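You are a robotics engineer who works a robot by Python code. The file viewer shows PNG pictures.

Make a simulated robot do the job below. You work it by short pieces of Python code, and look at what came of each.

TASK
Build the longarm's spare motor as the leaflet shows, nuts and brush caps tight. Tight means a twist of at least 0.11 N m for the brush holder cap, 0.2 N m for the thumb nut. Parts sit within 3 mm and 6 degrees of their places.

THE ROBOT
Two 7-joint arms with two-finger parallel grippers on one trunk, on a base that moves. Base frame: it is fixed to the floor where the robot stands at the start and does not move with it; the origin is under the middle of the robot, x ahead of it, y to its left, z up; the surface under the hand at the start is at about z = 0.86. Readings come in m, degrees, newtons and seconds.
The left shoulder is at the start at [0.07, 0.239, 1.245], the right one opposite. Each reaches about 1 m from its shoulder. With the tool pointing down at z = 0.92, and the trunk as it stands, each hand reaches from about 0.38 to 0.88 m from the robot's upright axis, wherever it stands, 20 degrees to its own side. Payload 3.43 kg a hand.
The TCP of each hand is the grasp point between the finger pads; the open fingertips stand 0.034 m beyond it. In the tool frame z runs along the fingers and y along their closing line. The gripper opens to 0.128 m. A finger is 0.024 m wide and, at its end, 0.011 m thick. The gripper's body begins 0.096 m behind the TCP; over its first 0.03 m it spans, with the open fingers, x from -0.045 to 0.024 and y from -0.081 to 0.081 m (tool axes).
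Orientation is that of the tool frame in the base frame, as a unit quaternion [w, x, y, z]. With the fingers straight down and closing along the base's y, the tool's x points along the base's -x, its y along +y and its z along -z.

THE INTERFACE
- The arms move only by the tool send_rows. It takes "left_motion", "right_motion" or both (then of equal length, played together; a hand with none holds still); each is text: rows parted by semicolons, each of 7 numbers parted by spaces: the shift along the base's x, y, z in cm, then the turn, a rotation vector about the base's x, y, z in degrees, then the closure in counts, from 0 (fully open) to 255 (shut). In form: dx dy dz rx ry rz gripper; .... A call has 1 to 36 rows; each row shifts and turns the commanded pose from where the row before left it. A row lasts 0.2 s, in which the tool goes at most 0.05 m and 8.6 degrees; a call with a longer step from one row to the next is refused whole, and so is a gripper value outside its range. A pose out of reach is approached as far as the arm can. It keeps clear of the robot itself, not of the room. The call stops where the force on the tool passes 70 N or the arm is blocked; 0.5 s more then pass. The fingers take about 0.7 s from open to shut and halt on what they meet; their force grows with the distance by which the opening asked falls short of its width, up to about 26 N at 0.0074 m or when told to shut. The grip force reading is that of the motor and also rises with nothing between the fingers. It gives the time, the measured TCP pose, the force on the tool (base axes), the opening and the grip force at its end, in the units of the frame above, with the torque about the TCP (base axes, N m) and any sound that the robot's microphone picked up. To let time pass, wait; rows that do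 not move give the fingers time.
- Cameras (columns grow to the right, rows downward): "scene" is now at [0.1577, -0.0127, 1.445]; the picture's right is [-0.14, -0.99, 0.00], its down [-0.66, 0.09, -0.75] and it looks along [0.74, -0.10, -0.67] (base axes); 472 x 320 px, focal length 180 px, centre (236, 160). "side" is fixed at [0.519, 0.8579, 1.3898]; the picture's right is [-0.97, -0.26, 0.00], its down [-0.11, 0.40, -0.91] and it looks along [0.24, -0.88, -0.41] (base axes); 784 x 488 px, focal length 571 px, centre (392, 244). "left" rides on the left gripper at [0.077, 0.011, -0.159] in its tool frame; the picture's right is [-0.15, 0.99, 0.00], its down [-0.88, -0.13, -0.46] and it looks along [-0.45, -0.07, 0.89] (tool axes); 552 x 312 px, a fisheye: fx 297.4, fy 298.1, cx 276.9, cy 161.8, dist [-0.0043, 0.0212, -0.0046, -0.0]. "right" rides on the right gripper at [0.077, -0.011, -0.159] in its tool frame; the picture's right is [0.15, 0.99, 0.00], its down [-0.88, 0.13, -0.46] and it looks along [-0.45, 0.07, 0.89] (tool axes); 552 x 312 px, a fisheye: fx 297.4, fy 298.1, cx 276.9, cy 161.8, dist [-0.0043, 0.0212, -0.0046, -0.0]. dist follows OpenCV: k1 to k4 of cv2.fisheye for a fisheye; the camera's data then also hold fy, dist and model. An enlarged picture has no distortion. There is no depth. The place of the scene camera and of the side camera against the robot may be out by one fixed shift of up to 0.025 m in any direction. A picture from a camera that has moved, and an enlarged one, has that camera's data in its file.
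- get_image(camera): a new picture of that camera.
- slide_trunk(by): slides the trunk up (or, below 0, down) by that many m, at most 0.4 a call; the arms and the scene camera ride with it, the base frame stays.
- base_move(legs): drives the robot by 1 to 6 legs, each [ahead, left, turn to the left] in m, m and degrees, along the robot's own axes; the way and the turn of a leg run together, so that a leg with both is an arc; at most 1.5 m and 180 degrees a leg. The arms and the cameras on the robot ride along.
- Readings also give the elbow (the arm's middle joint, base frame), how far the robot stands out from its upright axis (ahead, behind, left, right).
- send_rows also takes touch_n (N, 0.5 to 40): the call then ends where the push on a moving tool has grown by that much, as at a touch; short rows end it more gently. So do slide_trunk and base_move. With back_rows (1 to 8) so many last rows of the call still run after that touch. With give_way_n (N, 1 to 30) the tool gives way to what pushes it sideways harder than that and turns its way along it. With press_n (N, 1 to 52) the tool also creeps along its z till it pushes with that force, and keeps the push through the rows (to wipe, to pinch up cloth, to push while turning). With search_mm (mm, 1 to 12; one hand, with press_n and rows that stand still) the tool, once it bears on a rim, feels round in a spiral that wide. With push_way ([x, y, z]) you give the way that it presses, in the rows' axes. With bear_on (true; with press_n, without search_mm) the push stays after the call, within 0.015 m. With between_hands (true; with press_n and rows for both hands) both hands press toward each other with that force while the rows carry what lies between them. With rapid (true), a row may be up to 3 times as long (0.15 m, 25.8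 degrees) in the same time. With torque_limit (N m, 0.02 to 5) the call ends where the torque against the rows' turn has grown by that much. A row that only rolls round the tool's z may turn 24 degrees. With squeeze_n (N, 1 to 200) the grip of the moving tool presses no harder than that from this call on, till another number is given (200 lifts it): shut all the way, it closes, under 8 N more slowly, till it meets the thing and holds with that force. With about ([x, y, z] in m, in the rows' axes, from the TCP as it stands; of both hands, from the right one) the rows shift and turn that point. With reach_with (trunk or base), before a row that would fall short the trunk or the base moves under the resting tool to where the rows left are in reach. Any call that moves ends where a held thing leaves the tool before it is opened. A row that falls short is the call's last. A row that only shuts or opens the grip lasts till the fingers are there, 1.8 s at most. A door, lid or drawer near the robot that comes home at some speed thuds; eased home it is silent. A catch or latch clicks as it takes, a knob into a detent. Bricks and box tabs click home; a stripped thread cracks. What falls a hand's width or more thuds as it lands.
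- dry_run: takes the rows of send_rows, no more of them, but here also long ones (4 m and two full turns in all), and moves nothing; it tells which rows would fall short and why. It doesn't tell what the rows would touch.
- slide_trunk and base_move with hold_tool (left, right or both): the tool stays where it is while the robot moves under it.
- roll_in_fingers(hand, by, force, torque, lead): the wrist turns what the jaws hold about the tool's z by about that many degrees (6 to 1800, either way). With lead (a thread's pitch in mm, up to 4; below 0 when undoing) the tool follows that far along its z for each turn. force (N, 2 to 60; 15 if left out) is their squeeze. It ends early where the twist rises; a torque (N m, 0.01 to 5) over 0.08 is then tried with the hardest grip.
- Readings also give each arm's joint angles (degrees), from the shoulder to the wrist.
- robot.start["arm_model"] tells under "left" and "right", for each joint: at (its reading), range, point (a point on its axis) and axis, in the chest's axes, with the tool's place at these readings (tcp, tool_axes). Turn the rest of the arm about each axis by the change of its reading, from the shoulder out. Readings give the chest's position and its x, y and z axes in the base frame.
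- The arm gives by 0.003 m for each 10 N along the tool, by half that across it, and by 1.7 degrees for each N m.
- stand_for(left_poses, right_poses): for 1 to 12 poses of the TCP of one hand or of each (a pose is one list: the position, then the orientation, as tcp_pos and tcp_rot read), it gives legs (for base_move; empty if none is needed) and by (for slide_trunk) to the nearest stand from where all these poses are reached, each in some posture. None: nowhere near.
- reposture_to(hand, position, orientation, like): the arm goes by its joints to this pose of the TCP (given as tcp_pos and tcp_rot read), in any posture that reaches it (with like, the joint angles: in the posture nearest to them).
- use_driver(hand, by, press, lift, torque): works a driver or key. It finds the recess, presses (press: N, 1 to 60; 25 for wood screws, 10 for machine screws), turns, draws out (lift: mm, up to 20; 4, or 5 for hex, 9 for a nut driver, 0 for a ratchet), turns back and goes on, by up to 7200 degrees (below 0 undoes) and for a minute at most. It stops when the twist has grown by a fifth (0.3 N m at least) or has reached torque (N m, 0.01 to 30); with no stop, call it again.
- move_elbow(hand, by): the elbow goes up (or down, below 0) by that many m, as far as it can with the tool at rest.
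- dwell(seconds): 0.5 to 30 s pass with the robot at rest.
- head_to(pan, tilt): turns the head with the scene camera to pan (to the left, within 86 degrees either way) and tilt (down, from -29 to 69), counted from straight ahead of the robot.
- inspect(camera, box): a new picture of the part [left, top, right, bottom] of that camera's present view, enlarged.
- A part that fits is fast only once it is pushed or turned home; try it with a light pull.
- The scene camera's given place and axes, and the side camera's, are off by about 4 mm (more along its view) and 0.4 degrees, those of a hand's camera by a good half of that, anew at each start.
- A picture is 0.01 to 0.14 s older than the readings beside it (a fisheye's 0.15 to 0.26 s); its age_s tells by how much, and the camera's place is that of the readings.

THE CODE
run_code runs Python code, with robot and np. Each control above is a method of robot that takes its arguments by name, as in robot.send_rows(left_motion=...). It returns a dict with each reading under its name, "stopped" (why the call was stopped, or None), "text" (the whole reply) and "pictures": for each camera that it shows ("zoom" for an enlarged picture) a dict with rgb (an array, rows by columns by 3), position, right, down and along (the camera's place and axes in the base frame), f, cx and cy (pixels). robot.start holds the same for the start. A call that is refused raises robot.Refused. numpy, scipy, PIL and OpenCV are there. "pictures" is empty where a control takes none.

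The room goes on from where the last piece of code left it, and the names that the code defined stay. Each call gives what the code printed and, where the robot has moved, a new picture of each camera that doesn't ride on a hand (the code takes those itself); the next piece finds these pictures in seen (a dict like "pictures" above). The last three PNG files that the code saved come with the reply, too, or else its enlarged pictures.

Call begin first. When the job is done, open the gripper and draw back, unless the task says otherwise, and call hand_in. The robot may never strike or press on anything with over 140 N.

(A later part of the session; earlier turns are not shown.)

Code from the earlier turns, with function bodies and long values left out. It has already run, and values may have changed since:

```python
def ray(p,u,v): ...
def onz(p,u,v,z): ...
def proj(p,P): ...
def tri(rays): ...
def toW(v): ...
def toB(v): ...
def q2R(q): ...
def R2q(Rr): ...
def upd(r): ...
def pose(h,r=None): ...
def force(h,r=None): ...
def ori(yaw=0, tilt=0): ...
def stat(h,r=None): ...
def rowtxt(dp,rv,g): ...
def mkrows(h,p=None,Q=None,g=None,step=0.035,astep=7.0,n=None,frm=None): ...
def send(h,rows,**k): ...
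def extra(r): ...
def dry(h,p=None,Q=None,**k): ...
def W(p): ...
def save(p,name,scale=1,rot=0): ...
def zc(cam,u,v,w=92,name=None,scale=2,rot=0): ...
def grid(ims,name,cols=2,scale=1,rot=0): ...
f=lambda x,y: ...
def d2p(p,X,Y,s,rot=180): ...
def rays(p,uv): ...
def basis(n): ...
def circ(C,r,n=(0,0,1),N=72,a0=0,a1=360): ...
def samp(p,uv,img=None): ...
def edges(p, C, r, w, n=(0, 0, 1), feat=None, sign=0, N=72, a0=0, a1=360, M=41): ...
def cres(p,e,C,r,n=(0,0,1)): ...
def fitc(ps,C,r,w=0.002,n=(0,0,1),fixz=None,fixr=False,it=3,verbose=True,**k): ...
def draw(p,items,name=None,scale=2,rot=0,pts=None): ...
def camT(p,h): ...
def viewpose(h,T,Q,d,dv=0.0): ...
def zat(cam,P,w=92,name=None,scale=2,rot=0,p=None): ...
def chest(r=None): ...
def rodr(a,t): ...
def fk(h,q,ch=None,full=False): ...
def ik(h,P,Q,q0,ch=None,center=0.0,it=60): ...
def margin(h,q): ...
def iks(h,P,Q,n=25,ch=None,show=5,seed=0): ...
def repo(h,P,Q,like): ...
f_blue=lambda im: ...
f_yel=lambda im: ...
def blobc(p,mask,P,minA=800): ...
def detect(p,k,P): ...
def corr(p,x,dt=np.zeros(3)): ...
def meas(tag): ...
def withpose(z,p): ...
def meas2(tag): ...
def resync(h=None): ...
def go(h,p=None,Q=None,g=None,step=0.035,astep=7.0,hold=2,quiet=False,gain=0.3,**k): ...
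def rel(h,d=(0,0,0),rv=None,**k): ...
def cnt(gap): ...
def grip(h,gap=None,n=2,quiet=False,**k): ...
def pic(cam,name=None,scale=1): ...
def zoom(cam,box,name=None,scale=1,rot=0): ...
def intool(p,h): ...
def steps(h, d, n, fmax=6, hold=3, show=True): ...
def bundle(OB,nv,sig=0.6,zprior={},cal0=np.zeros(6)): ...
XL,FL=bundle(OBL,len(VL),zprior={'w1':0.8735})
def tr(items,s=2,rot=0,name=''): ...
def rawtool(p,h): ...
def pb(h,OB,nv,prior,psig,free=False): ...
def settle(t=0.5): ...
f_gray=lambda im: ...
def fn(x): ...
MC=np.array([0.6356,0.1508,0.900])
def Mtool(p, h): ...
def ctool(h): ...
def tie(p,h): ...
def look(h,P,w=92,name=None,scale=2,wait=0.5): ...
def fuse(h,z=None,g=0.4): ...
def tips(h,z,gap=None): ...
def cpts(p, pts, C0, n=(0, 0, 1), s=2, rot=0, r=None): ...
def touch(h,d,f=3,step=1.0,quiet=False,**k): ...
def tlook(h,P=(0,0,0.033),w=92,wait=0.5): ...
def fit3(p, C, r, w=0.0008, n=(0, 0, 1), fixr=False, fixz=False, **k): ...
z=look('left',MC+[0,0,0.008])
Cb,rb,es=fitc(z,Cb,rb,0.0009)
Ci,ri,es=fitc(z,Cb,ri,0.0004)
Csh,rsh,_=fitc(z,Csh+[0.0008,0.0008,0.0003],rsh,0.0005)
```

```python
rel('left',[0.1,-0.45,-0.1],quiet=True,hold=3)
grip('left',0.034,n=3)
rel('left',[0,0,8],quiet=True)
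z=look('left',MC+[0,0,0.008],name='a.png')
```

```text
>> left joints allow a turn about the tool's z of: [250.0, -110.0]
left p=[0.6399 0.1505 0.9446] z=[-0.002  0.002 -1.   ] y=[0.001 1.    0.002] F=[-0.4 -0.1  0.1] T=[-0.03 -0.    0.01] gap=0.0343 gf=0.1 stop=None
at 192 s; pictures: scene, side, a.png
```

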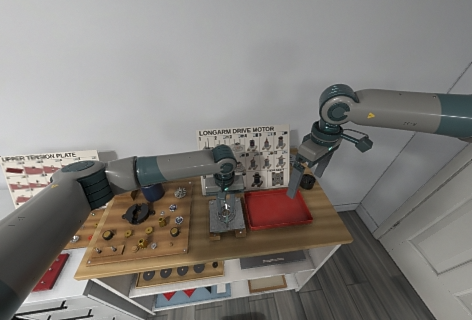

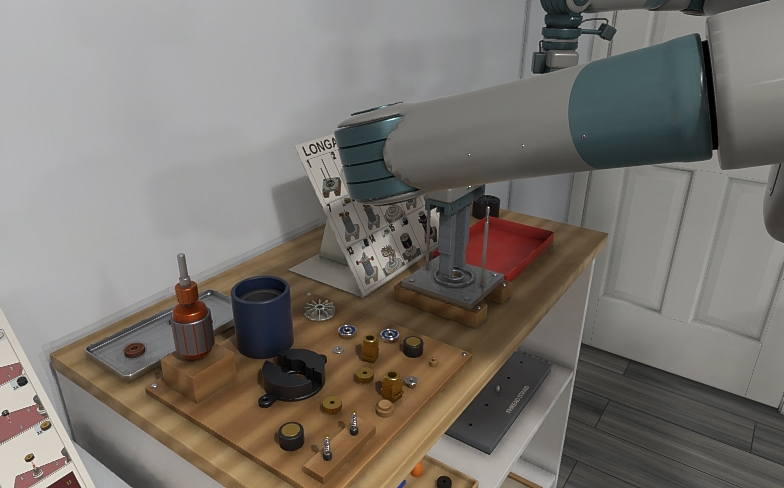

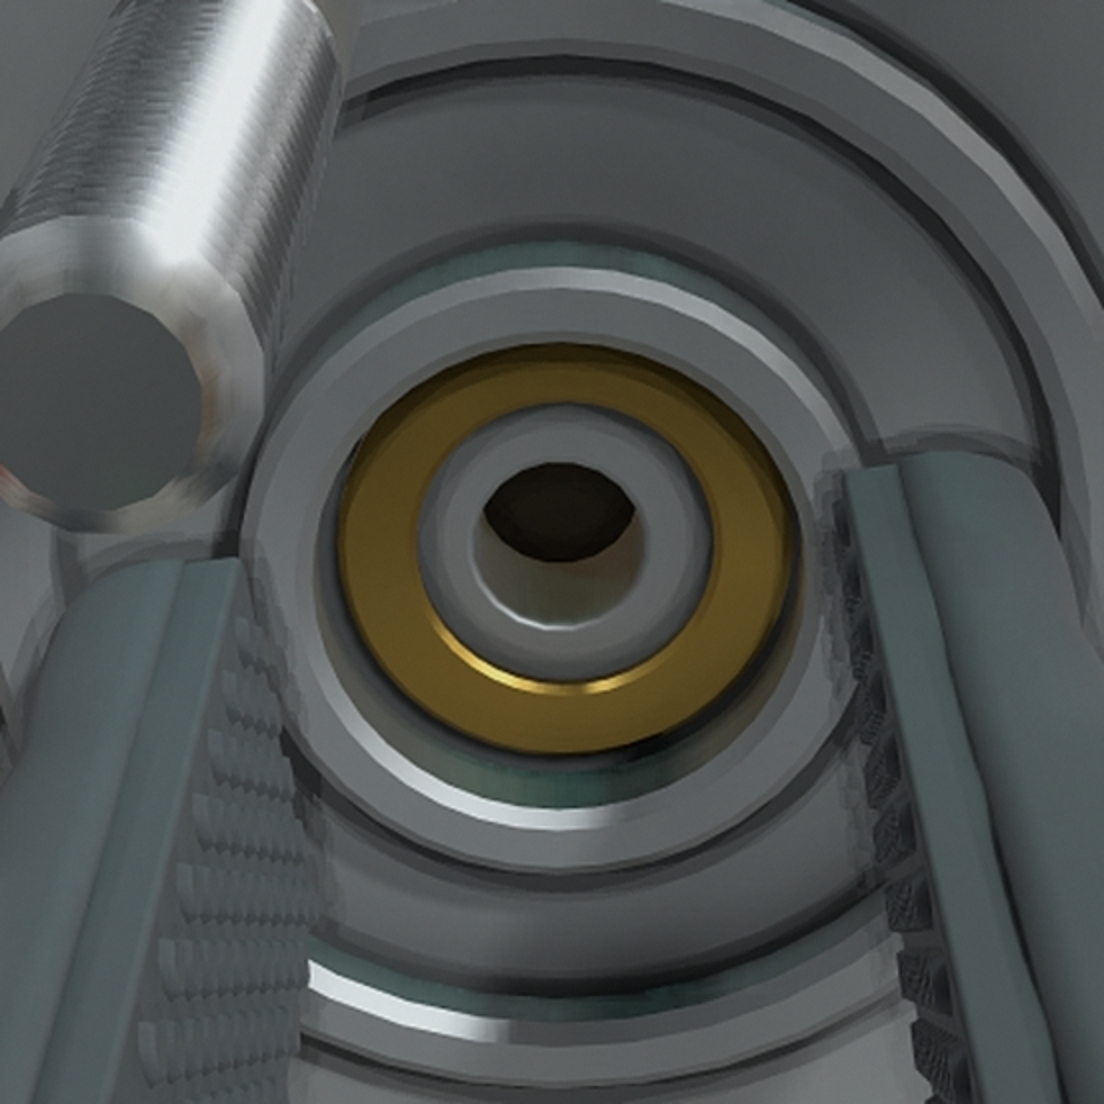

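```python
Ci,ri,es=fitc(z,[0.6365,0.1513,0.9098],0.01637,0.0007)
Ch,rh=cpts(z,[(473,545),(651,545),(560,461),(560,631)],0.901)
Csh,rsh=cpts(z,[(339,545),(795,545),(565,753),(420,705),(720,700)],0.9025)
print(z['tcp_pic']-z['tcp'])
def axis_z(z,C,xy):
    # height at which the ray through C passes nearest to the upright axis at xy
    o=z['position'];d=C-o;t=((np.array(xy[:2])-o[:2])@d[:2])/(d[:2]@d[:2]);return o+t*d
print(axis_z(z,Ch,Ci),axis_z(z,Csh,Ci))
go('left',[0.6395,0.151,1.0],ori(0),quiet=True)
go('left',[0.6437,0.342,1.0],ori(0),g=cnt(0.04),quiet=True)
go('left',[0.6437,0.342,0.925],ori(0))
z=look('left',FL['b2'][0])
C,r_,es=fitc(z,[0.6437,0.342,0.8805],0.01235,0.002,feat=f_blue,sign=-1)
draw(z,[circ(C,r_),circ([C[0],C[1],0.872],0.015)]+tips('left',z),'a.png',2);print((C-z['tcp'])*1e3)
```

```text
circle [0.6367 0.1511 0.9098] dia 32.06 mad 0.086 n 56
pts circle [636.72 151.34 901.  ] dia 11.51 res [-0.02 -0.02  0.02  0.02]
pts circle [636.03 151.77 902.5 ] dia 29.23 res [-0.02 -0.02 -0.11  0.07  0.08]
[ 0.0001 -0.0008 -0.0002]
[0.6368 0.1513 0.9009] [0.6368 0.1517 0.9003]
left p=[0.6404 0.3441 0.9993] z=[ 0.  0. -1.] y=[0.001 1.    0.   ] F=[0.2 1.1 0.5] T=[-0.03  0.01  0.  ] gap=0.0403 gf=0.0 stop=None
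     err [-3.3  2.1 -0.7] [ 0.    0.   -0.04]
  >> left joints allow a turn about the tool's z of: [240.0, -120.0]
left p=[0.643  0.3429 0.9259] z=[-0.003  0.004 -1.   ] y=[0.001 1.    0.004] F=[ 0.6 -0.6 -0.5] T=[-0.    0.01  0.01] gap=0.0403 gf=0.0 stop=None
     err [-0.7  0.9  0.9] [ 0.21  0.15 -0.04]
circle [0.6428 0.3421 0.8805] dia 24.75 mad 0.101 n 73
[ -0.6472  -0.1276 -44.77  ]
at 197 s; pictures: scene, side, a.png
```

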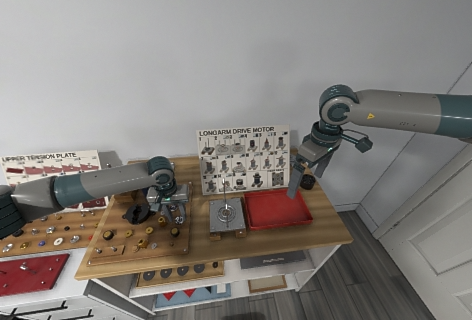

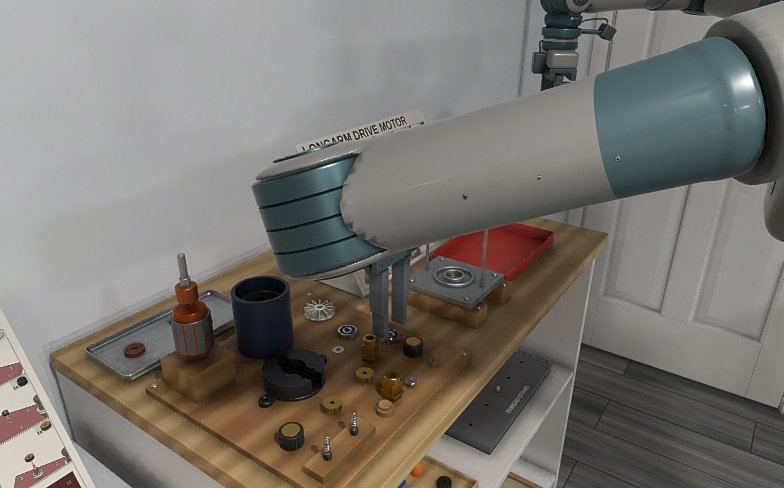

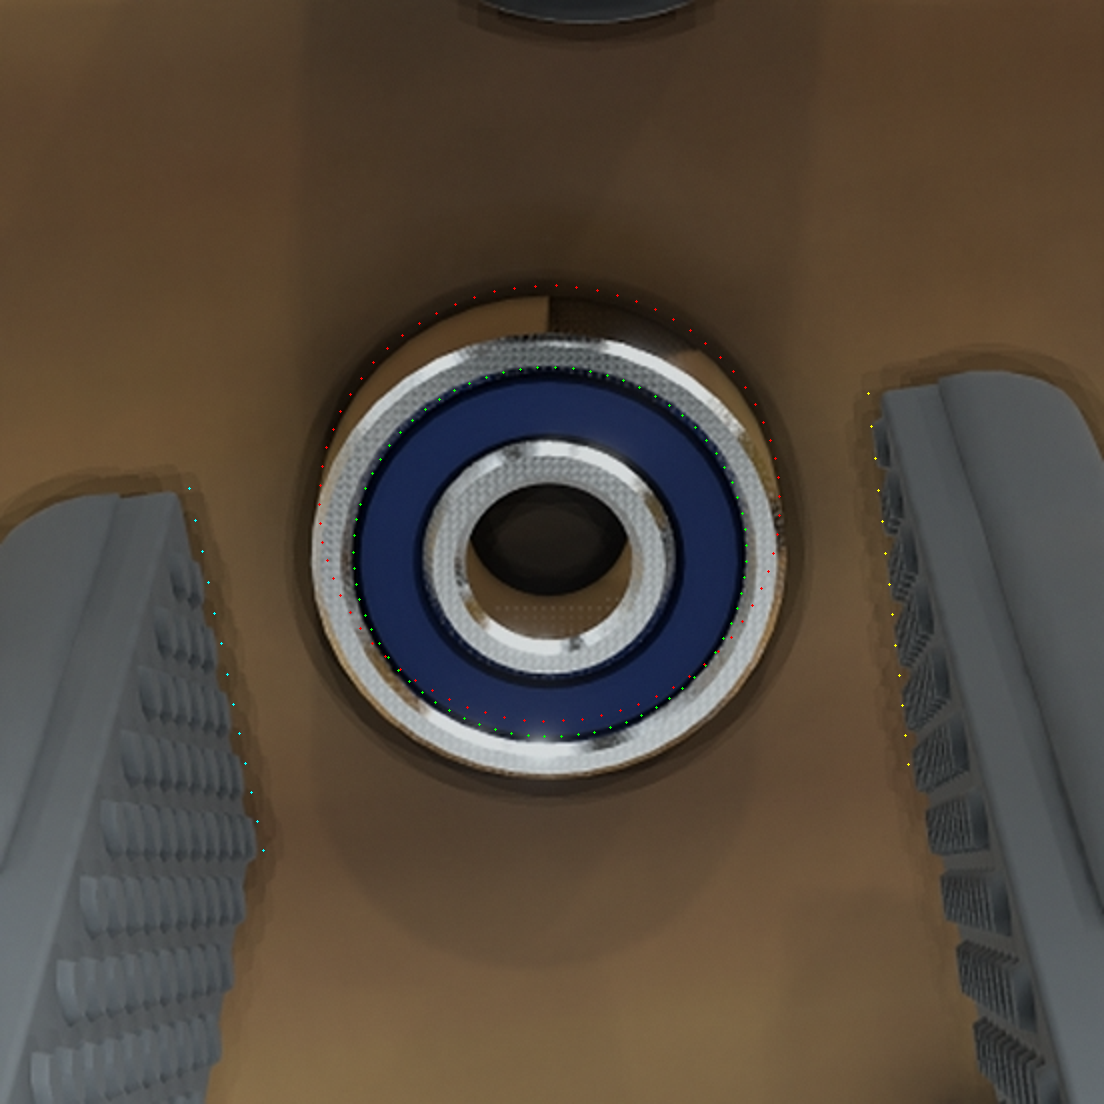

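```python
go('left',[C[0],C[1],0.9105],ori(0),step=0.005,gain=0)
grip('left',None,n=3,squeeze_n=15)
rel('left',[0,0,15],step=0.005,quiet=True)
zt=tlook('left')
Cs,rs,_=fitc(zt,[0,0,0.0298],0.01235,0.002,feat=f_blue,sign=-1)
fit3(zt,Cs,0.01235,fixr=True,feat=f_blue,sign=-1)
draw(zt,[circ(Cs,rs)],'a.png',2);
```

```text
>> left joints allow a turn about the tool's z of: [240.0, -110.0]
left p=[0.6423 0.3419 0.9095] z=[-0.003  0.004 -1.   ] y=[0.001 1.    0.004] F=[-0.3 -0.2 -0.3] T=[ 0.02  0.01 -0.01] gap=0.0403 gf=0.1 stop=None
     err [-0.5 -0.2 -1. ] [ 0.21  0.15 -0.04]
  >> left joints allow a turn about the tool's z of: [240.0, -110.0]
left p=[0.6426 0.3419 0.9096] z=[-0.004 -0.001 -1.   ] y=[ 0.001  1.    -0.001] F=[ 0.1 -0.  -0.1] T=[0.02 0.03 0.01] gap=0.0284 gf=15.3 stop=None
circle [-0.0001  0.      0.0298] dia 24.85 mad 0.075 n 75
fit3 [-0.14  0.06 30.  ] dia 24.7 n [-0.028  0.     1.   ] mad 0.057
at 201 s; pictures: scene, side, a.png
```

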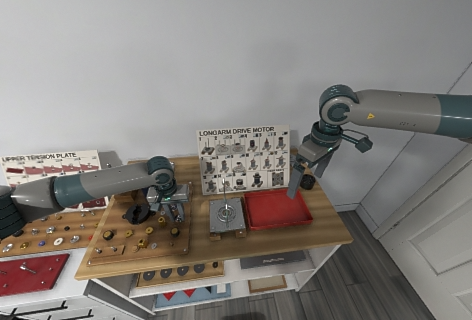

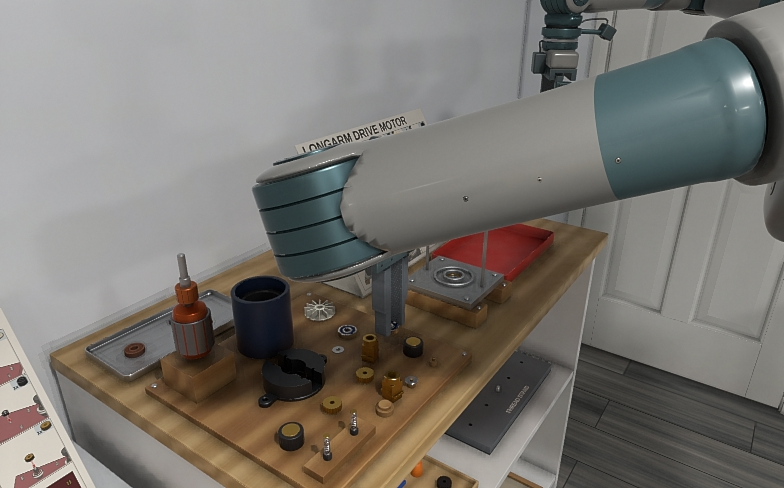

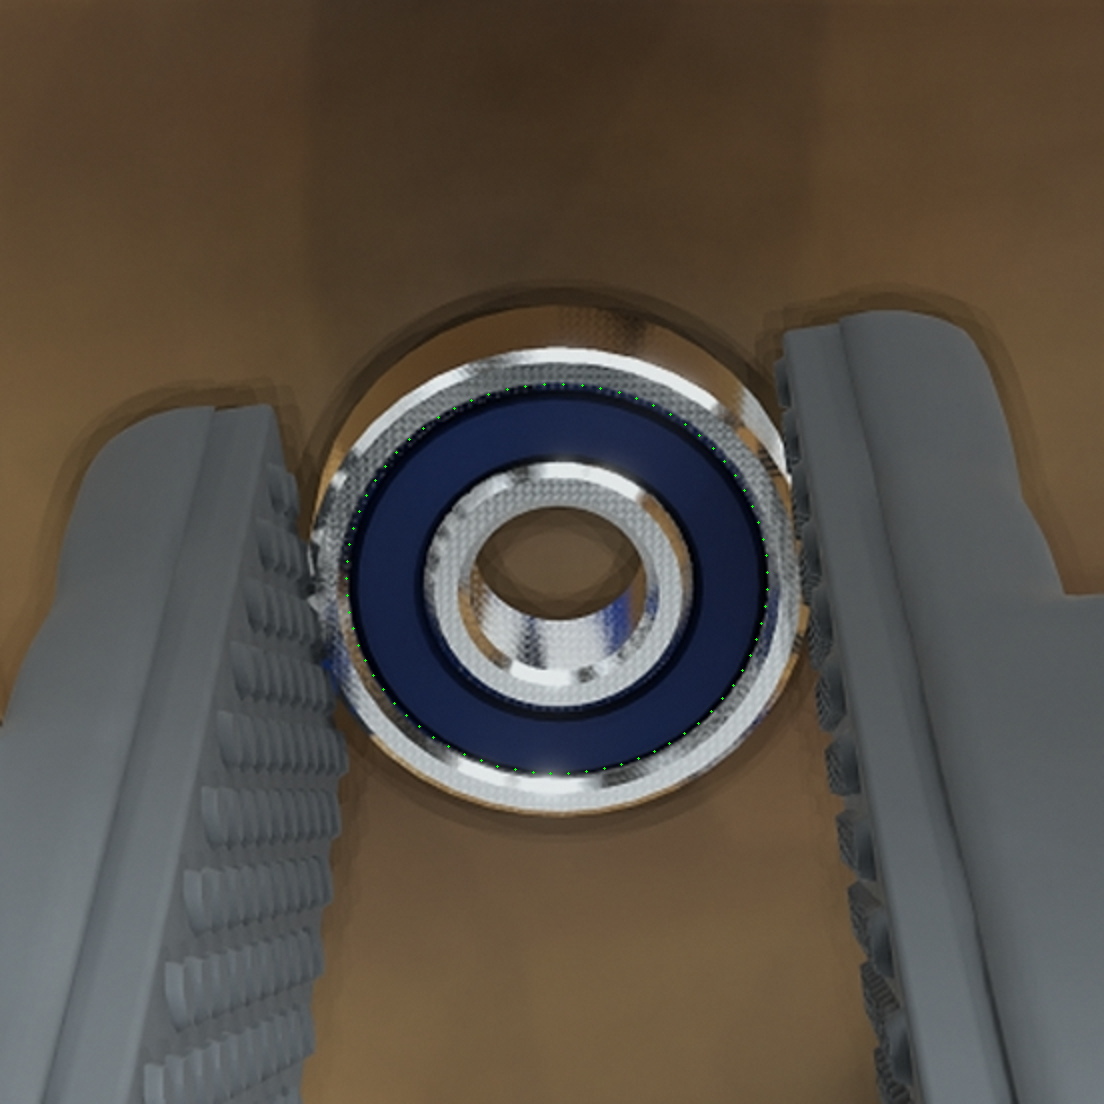

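```python
MC=np.array([0.6360,0.1510,0.900])
go('left',[0.64,0.342,1.0],ori(0),step=0.02,quiet=True)
go('left',[MC[0],MC[1],1.0],ori(0),step=0.025,quiet=True)
go('left',[MC[0],MC[1],0.962],ori(0),step=0.015,quiet=True)
touch('left',[0,0,-11],3,2)
z=look('left',MC+[0,0,0.012])
bc=z['tcp']+z['M']@Cs
Cb,rb,es=fitc(z,MC+[0,0,0.0098],0.019,0.0008,a0=120,a1=240,fixr=True,fixz=True,feat=f_gray,sign=1)
draw(z,[circ(bc,rs),circ(Cb,rb),circ(MC+[0,0,0.0098],0.019)],'a.png',2);print(bc,(z['tcp_pic']-z['tcp'])*1e3,(Cb-bc)*1e3)
```

```text
touch: none 
left p=[0.6373 0.1506 0.9516] z=[ 0.004 -0.001 -1.   ] y=[-0.001  1.    -0.001] F=[-0.1 -0.  -0.3] T=[-0.01 -0.   -0.01] gap=0.0284 gf=15.2 stop=None
circle [0.6351 0.1513 0.9098] dia 38.0 mad 0.024 n 62
[0.6364 0.1512 0.9213] [ 0.3815 -1.1312  0.0842] [ -1.2479   0.0879 -11.5202]
at 208 s; pictures: scene, side, a.png
```

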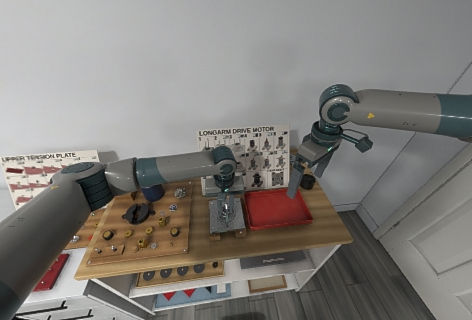

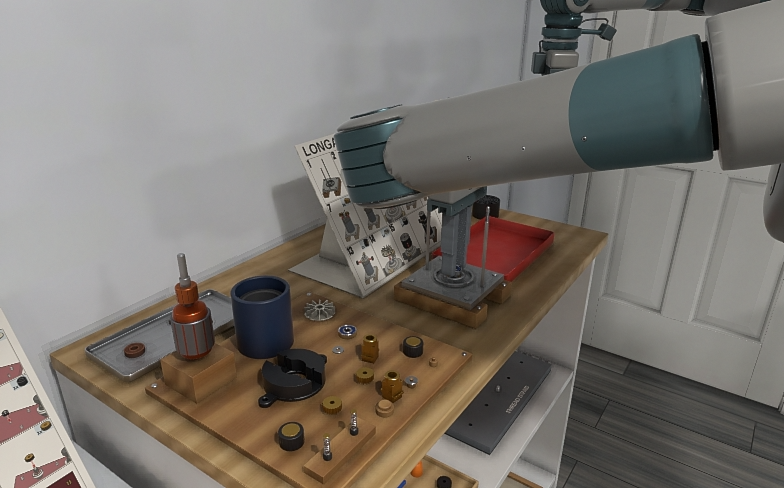

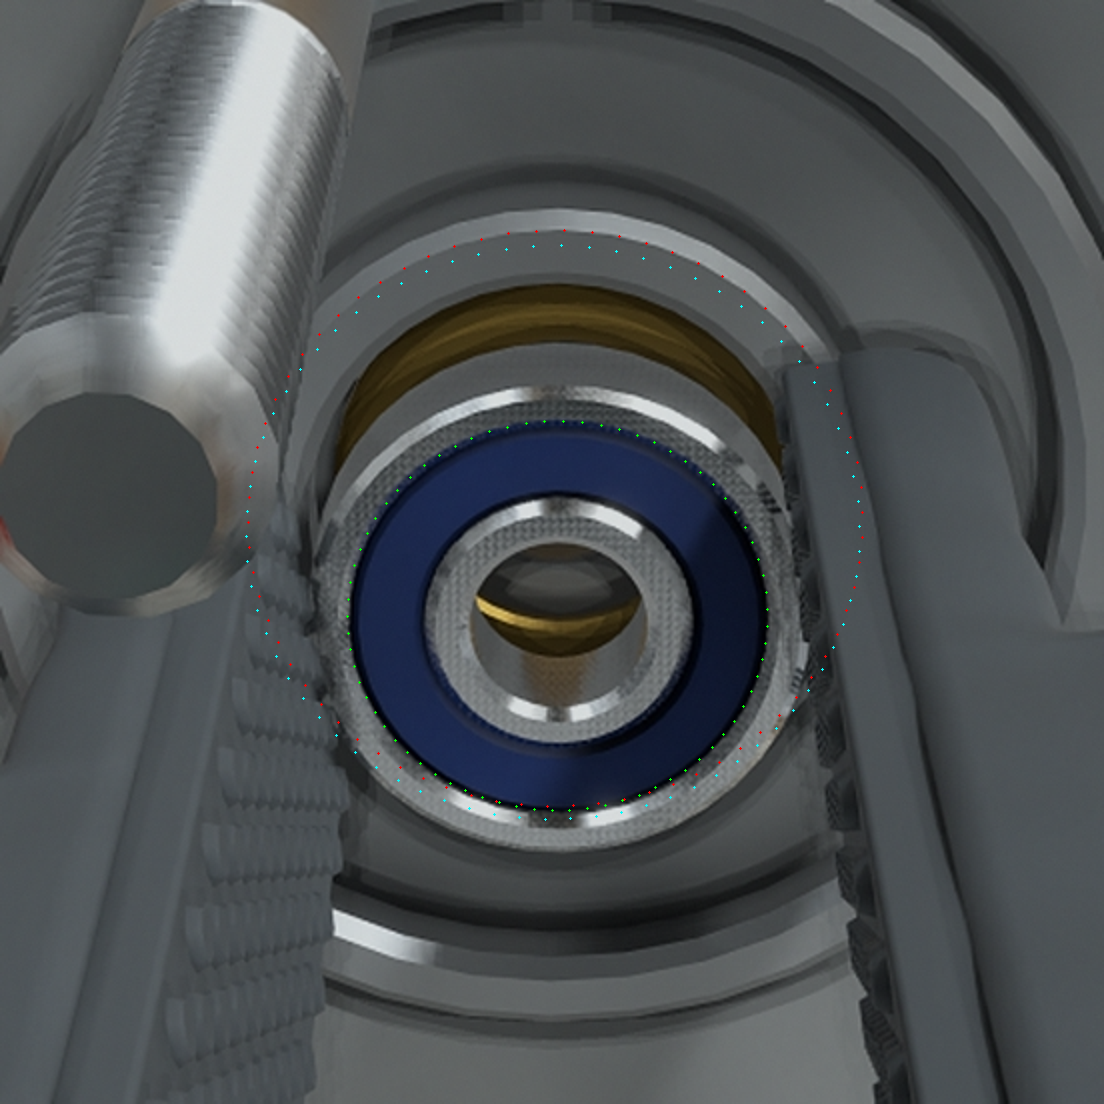

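```python
rel('left',[-1.1,0.1,-1.0],quiet=True)
z=look('left',MC+[0,0,0.012])
bc=z['tcp']+z['M']@Cs
Cb,rb,es=fitc(z,Cb,0.019,0.0008,a0=120,a1=240,fixr=True,fixz=True,feat=f_gray,sign=1);print((Cb-bc)*1e3)
steps('left',[0,0,-1],9,4)
z=look('left',MC+[0,0,0.012],name='a.png')
```

```text
circle [0.6349 0.151  0.9098] dia 38.0 mad 0.019 n 60
[ -0.4095  -0.229  -10.5203]
0 cmd [635.1 151.2 949.1] meas [634.6 151.9 949.7] F [ 0.2  0.2 -0.2] T [ 0.03  0.02 -0.04]  
1 cmd [635.1 151.2 948.1] meas [635.4 151.9 948.4] F [-0.2  0.3 -0.3] T [ 0.02 -0.   -0.05]  
2 cmd [635.1 151.2 947.1] meas [635.5 150.3 945.2] F [-0.6  0.1 -0.3] T [0.02 0.02 0.03]  
3 cmd [635.1 151.2 946.1] meas [634.9 150.4 945.1] F [-0.3 -0.3 -0.3] T [ 0.01  0.   -0.02]  
4 cmd [635.1 151.2 945.1] meas [634.6 150.4 945.1] F [-0.6  0.3 -0.1] T [ 0.01  0.   -0.02]  
5 cmd [635.1 151.2 944.1] meas [634.9 150.5 944.3] F [-0.8 -0.1 -0. ] T [0.   0.05 0.01]  
6 cmd [635.1 151.2 943.1] meas [635.  150.3 944.3] F [-0.8  1.5  2.5] T [0.03 0.09 0.  ]  
7 cmd [635.1 151.2 942.1] meas [635.  150.3 944.3] F [-0.8  0.7  4.8] T [-0.01  0.06 -0.02]
at 217 s; pictures: scene, side, a.png
```

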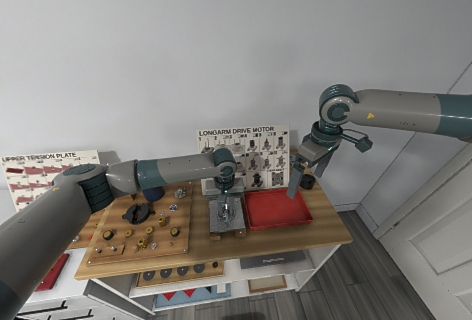

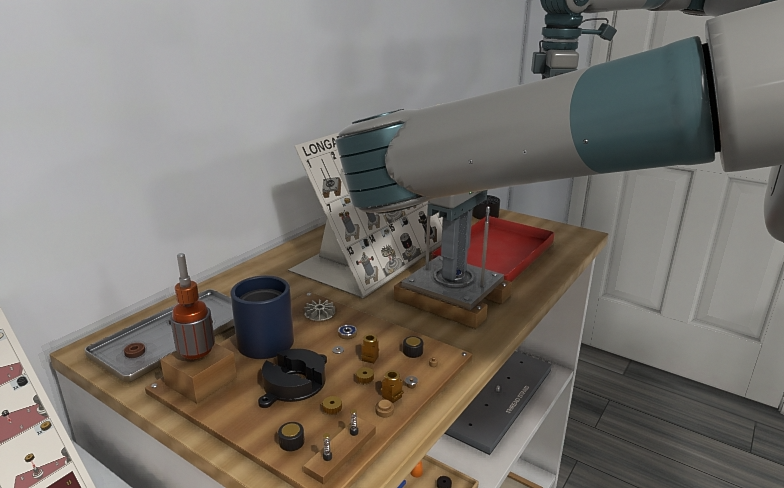

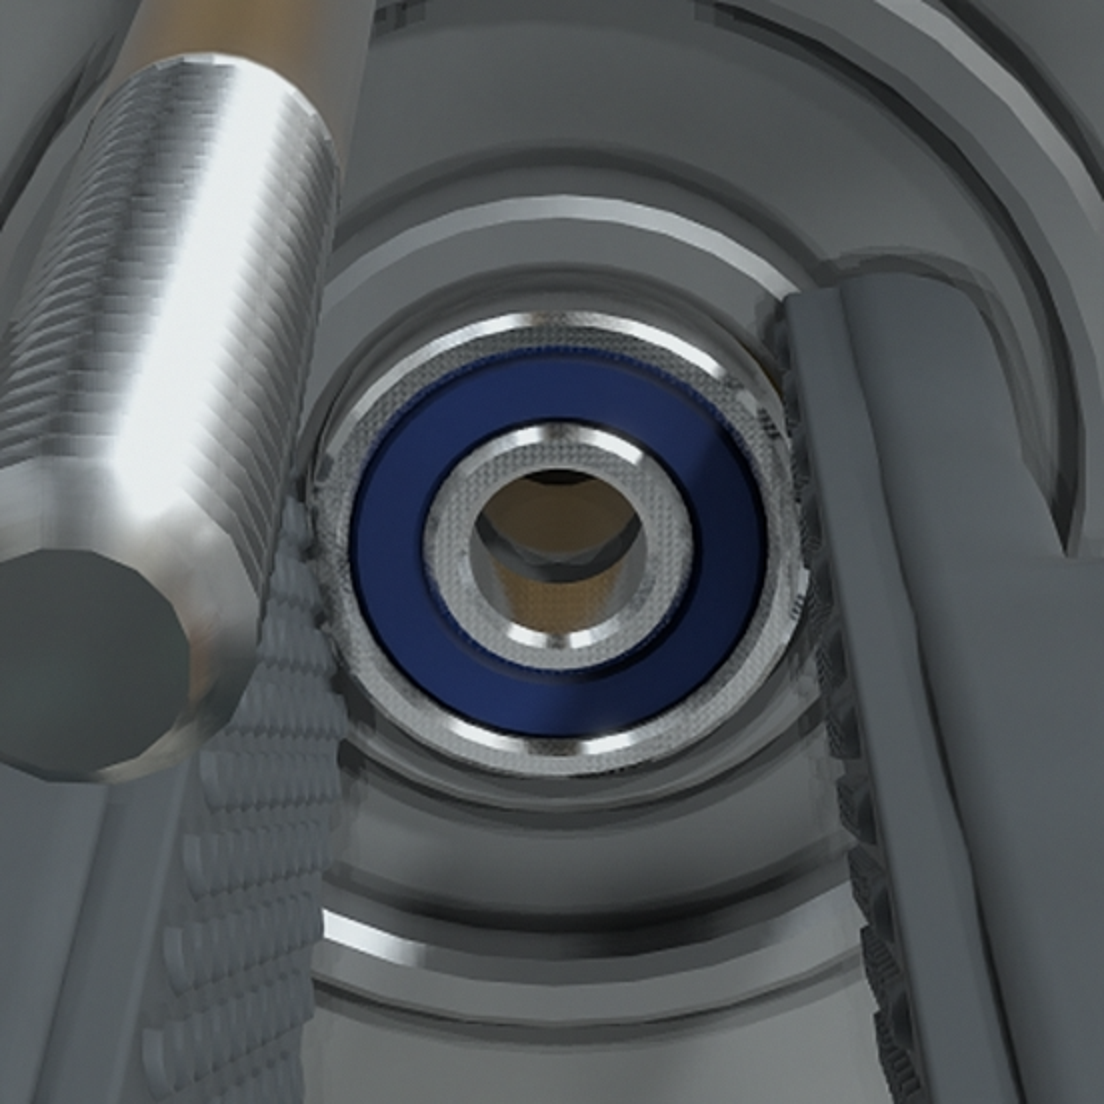

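```python
rel('left',[0,0,2],quiet=True)
grip('left',0.037,n=3)
rel('left',[0,0,10],quiet=True)
z=look('left',MC+[0,0,0.012],name='a.png')
C,r_,es=fitc(z,MC+[0,0,0.0105],0.01235,0.002,feat=f_blue,sign=-1)
Cb,rb,es=fitc(z,Cb,0.019,0.0008,a0=120,a1=240,fixr=True,fixz=True,feat=f_gray,sign=1);print(axis_z(z,C,Cb))
grip('left',0.008,n=3,quiet=True)
touch('left',[0,0,-12],3,1)
steps('left',[0,0,-1],8,15)
```

```text
>> left joints allow a turn about the tool's z of: [250.0, -110.0]
left p=[0.6353 0.1503 0.944 ] z=[-0.003  0.004 -1.   ] y=[0.001 1.    0.004] F=[-0.5  1.6  1.5] T=[0.13 0.04 0.  ] gap=0.0387 gf=5.3 stop=None
  >> left joints allow a turn about the tool's z of: [250.0, -110.0] | stopped in row 3 (left hand): the held thing left the tool; the commanded pose is now the measured one
left p=[0.6368 0.1492 0.9497] z=[-0.002  0.002 -1.   ] y=[0.001 1.    0.002] F=[-1.1 -0.5  0.5] T=[-0.01 -0.01  0.  ] gap=0.0364 gf=0.1 stop=stopped in row 3 (left hand): the held thing left the tool; the commanded pose is now the measured one
     err [ 1.6 -2.  -4.4] [ 0.12  0.17 -0.06]
circle [0.6366 0.1506 0.9105] dia 25.03 mad 0.065 n 76
circle [0.6345 0.1501 0.9098] dia 38.0 mad 0.172 n 66
[0.6346 0.1508 0.9157]
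  touch: stopped in row 6 (left hand): the force on the tool changed  
left p=[0.6364 0.1505 0.9478] z=[ 0.001  0.004 -1.   ] y=[0.001 1.    0.004] F=[ 0.  -0.3  0.4] T=[0.02 0.01 0.  ] gap=0.0075 gf=0.1 stop=stopped in row 6 (left hand): the force on the tool changed by as much as was asked; the commanded pose now lies on the row's line, as far along as the tool got
0 cmd [636.8 149.2 946.8] meas [636.9 148.3 946.7] F [-0.3  0.1  1.8] T [-0.01  0.02 -0.03]  
1 cmd [636.8 149.2 945.8] meas [636.9 148.3 946.7] F [-0.2  0.8  4.6] T [-0.01  0.06 -0.01]  
2 cmd [636.8 149.2 944.8] meas [636.9 148.3 946.6] F [-0.8  1.1  6.9] T [-0.02  0.07  0.02]  
3 cmd [636.8 149.2 943.8] meas [637.  148.3 946.6] F [-0.7  1.6  8.8] T [-0.03  0.08  0.02]  
4 cmd [636.8 149.2 942.8] meas [637.  148.3 946.6] F [-1.5  2.  11. ] T [-0.04  0.07 -0.02]  
5 cmd [636.8 149.2 941.8] meas [637.  148.3 946.6] F [-1.3  2.  13.3] T [-0.01  0.07 -0.01]  
6 cmd [636.8 149.2 940.8] meas [637.  148.2 946.6] F [-1.9  2.1 15.5] T [-0.07  0.09  0.  ]
at 230 s; pictures: scene, side, a.png
```

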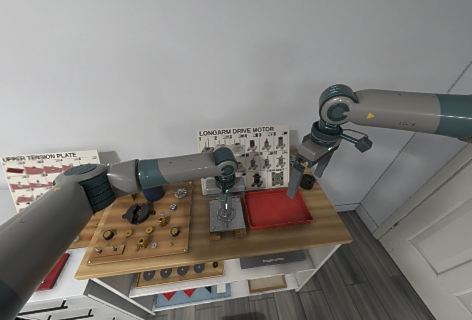

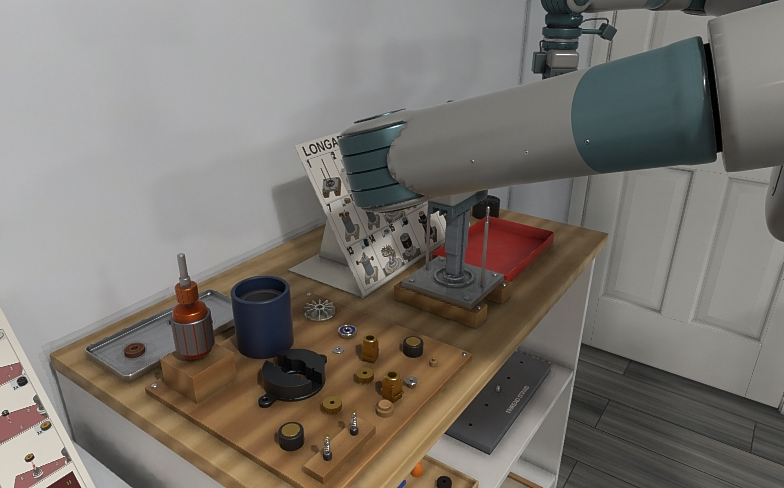

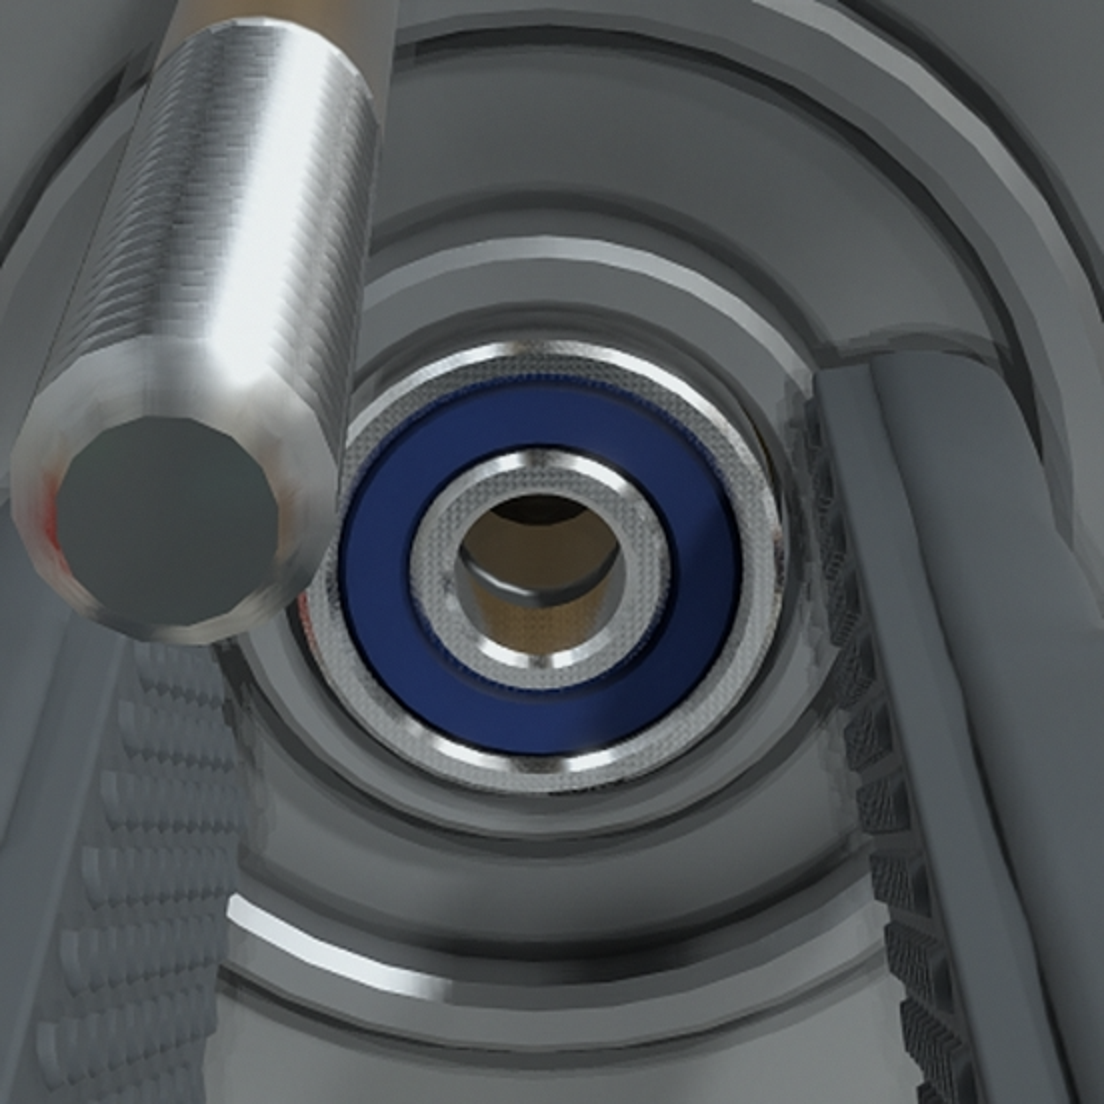

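```python
rel('left',[-1,3,20],quiet=True,step=0.01)
grip('left',0.06,quiet=True)
z=look('left',MC+[0,0,0.012],name='a.png')
Cb,rb,es=fitc(z,MC+[-0.0005,0,0.0098],0.019,0.001,a0=110,a1=215,fixr=True,fixz=True,feat=f_gray,sign=1)
C,r_,es=fitc(z,MC+[0,0,0.0125],0.01235,0.002,feat=f_blue,sign=-1);print(axis_z(z,C,Cb))
draw(z,[circ(Cb,rb),circ(C,r_)],'a.png',2)
go('right',[0.60,-0.04,1.06],ori(60,20),quiet=True)
go('right',[0.60,-0.02,0.99],ori(60,35))
zr=look('right',MC+[0,0,0.01],name='b.png');save(zr,'b.png',2,180)
```

```text
circle [0.6369 0.1513 0.9098] dia 38.0 mad 0.015 n 62
circle [0.6368 0.1513 0.9125] dia 24.89 mad 0.062 n 76
[0.6369 0.1513 0.9122]
  >> right joints allow a turn about the tool's z of: [350.0, -30.0]
right p=[ 0.5988 -0.0178  0.9914] z=[ 0.284  0.493 -0.822] y=[-0.867  0.499 -0.   ] F=[ 0.7  0.2 -0.5] T=[-0.02 -0.02  0.02] gap=0.128 gf=0.1 stop=None
     err [-1.2  2.2  1.4] [-0.29  0.16  0.06]
at 237 s; pictures: scene, side, a.png, b.png
```

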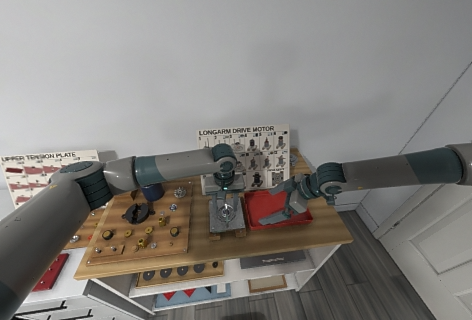

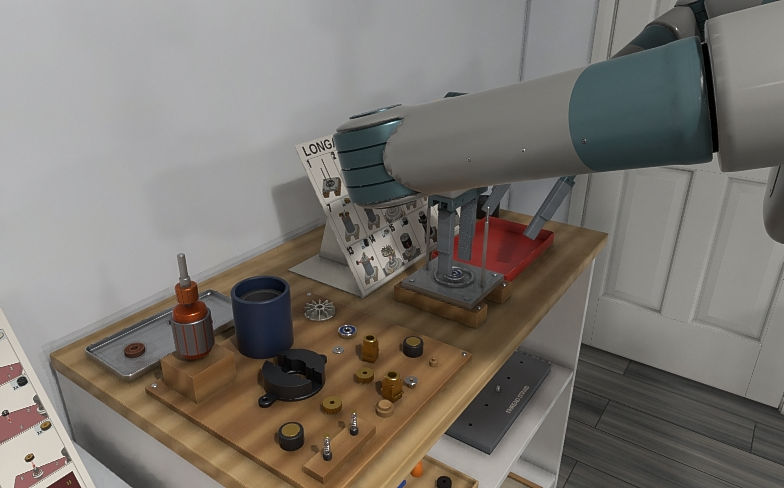

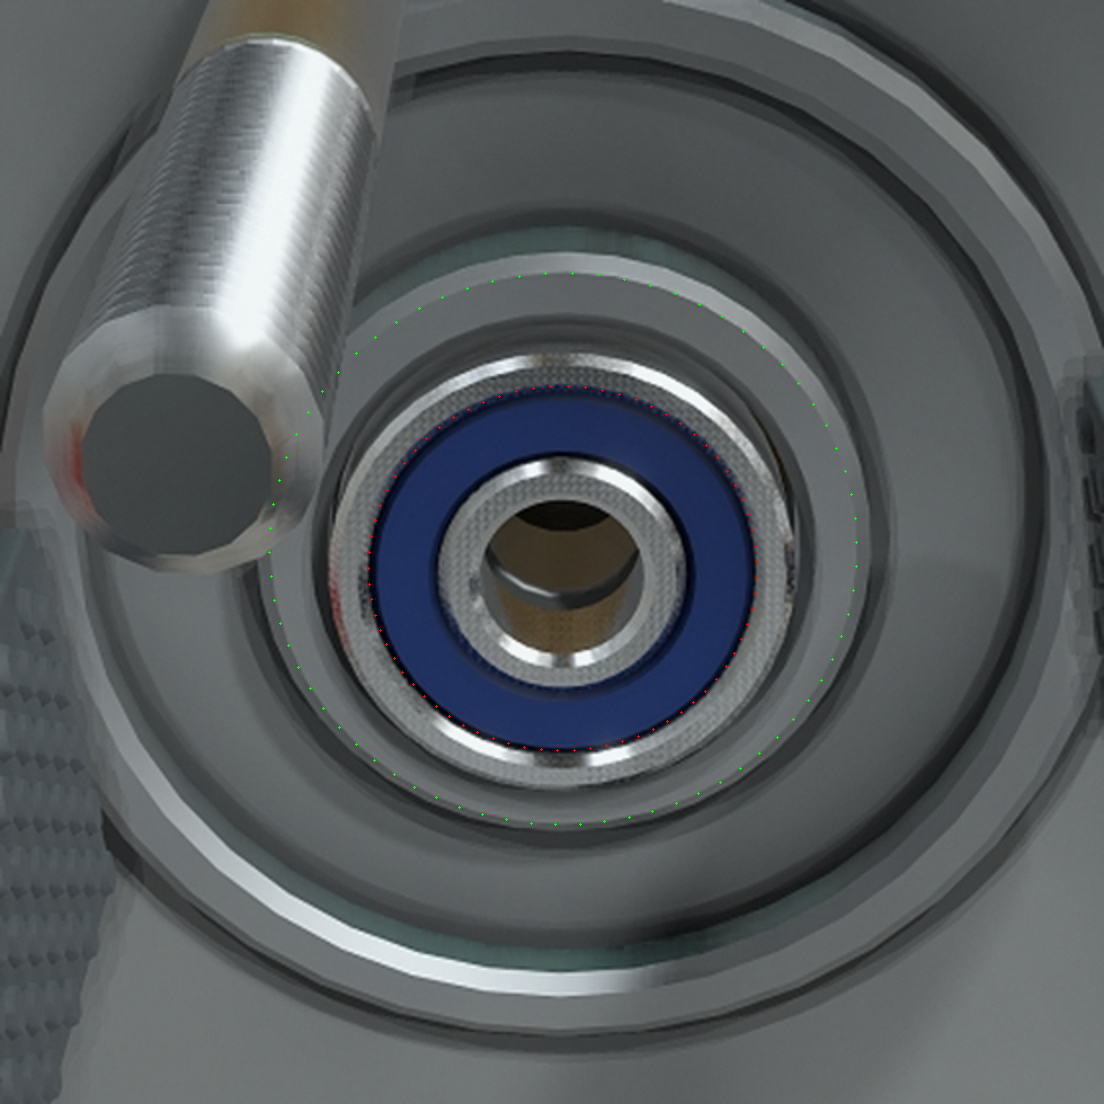

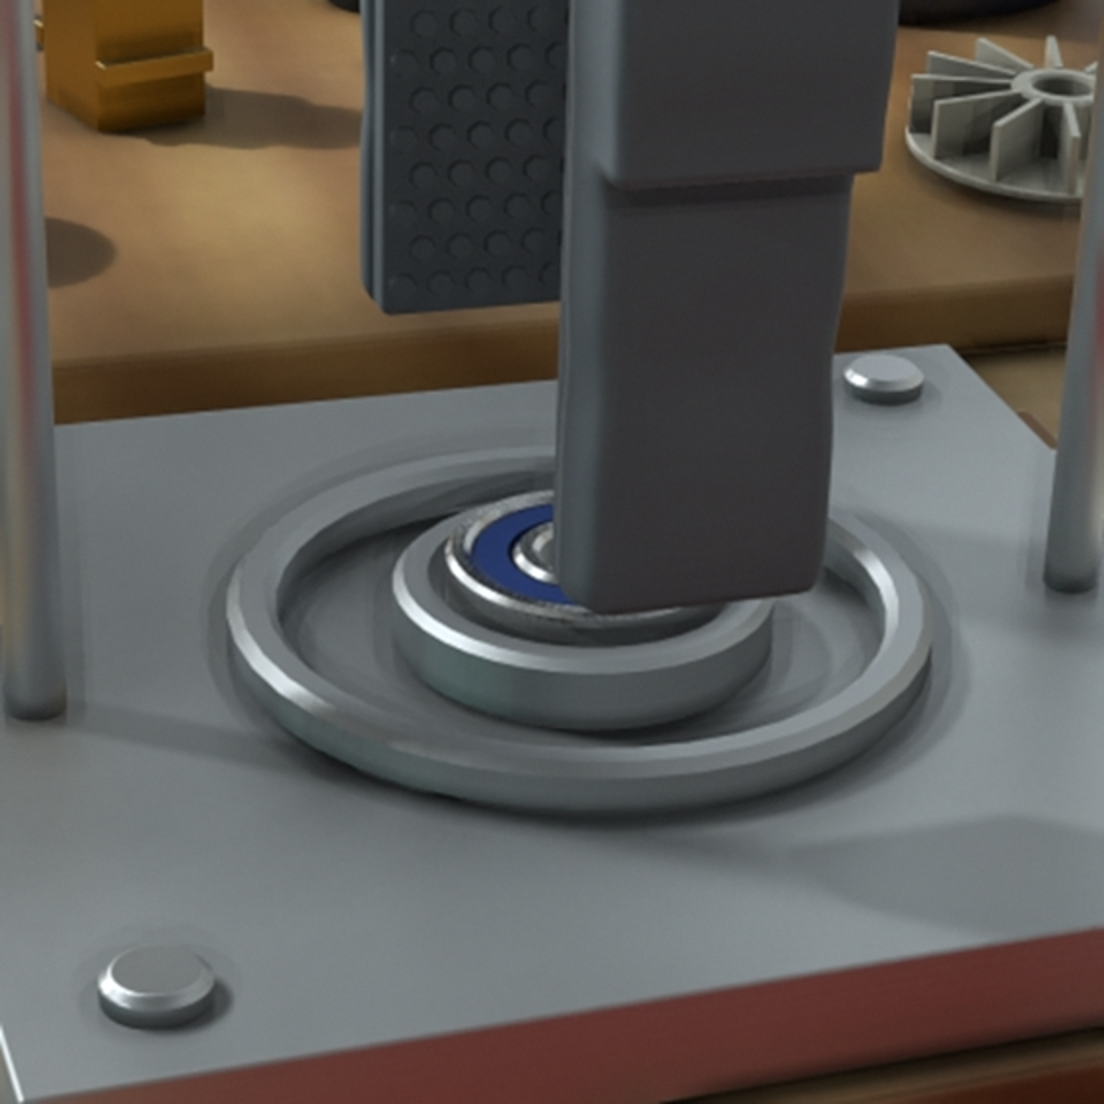

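```python
def hgt(p,uv,xy,r,side=1,s=2,rot=0):
    # height where the ray meets the upright cylinder of radius r (side=1: far wall, -1: near wall)
    o,d=ray(p,*d2p(p,*uv,s,rot));a=d[:2]@d[:2];w=o[:2]-np.array(xy[:2]);b=w@d[:2];c=w@w-r*r
    t=(-b+side*np.sqrt(max(b*b-a*c,0)))/a;return round((o+t*d)[2]*1e3,2)
for n,uv,r_,sd in [('hole bottom',(558,531),0.0055,1),('hole top',(558,594),0.0055,1),('bore bottom',(558,610),0.0051,1),('bore top',(558,653),0.0051,1),('boss foot',(570,226),0.020,-1),('boss chamfer',(570,252),0.020,-1)]:
    print(n,hgt(z,uv,Cb,r_,sd))
Cr,rr=cpts(zr,[(393,585),(772,590),(585,672),(470,650),(700,655)],0.9088,rot=180)
print(hgt(zr,(590,731),Cr,rr,-1,rot=180), 'spigot')
Cr2,rr2=cpts(zr,[(226,615),(934,640),(600,776),(400,745),(800,745)],0.905,rot=180)
print(hgt(zr,(600,813),Cr2,rr2,-1,rot=180))
go('left',[MC[0],MC[1],1.02],ori(0),quiet=True)
go('left',[0.65,0.35,1.05],ori(0),g=0,quiet=True)
go('left',[0.73,0.50,1.12],ori(0,-10),quiet=True)
a1=look('left',[0.80,0.54,0.95],200,'a.png');
go('left',[0.76,0.40,1.12],ori(70,0),quiet=True)
a2=look('left',[0.80,0.54,0.95],200,'b.png');
go('left',[0.66,0.54,1.02],ori(0,30),quiet=True)
a3=look('left',[0.80,0.54,0.96],200,'c.png');
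```

```text
hole bottom 889.84
hole top 901.93
bore bottom 905.83
bore top 913.29
boss foot 902.68
boss chamfer 908.62
pts circle [636.83 147.23 908.8 ] dia 39.45 res [ 0.03  0.03  0.2  -0.13 -0.13]
901.91 spigot
pts circle [638.28 150.85 905.  ] dia 74.93 res [ 0.05  0.01  0.26 -0.2  -0.12]
900.66
left p=[0.6352 0.1514 1.017 ] z=[ 0.001  0.006 -1.   ] y=[0.001 1.    0.006] F=[-0.6 -0.   0.4] T=[ 0.02  0.02 -0.03] gap=0.0605 gf=0.0 stop=None
     err [-0.8  0.4 -3. ] [ 0.36 -0.05 -0.04]
left p=[0.7584 0.4025 1.1215] z=[-0.003  0.003 -1.   ] y=[-0.941  0.339  0.004] F=[0.  0.  0.2] T=[-0.    0.03 -0.03] gap=0.1279 gf=0.1 stop=None
     err [-1.6  2.5  1.5] [0.16 0.16 0.16]
at 249 s; pictures: scene, side, a.png, b.png, c.png
```

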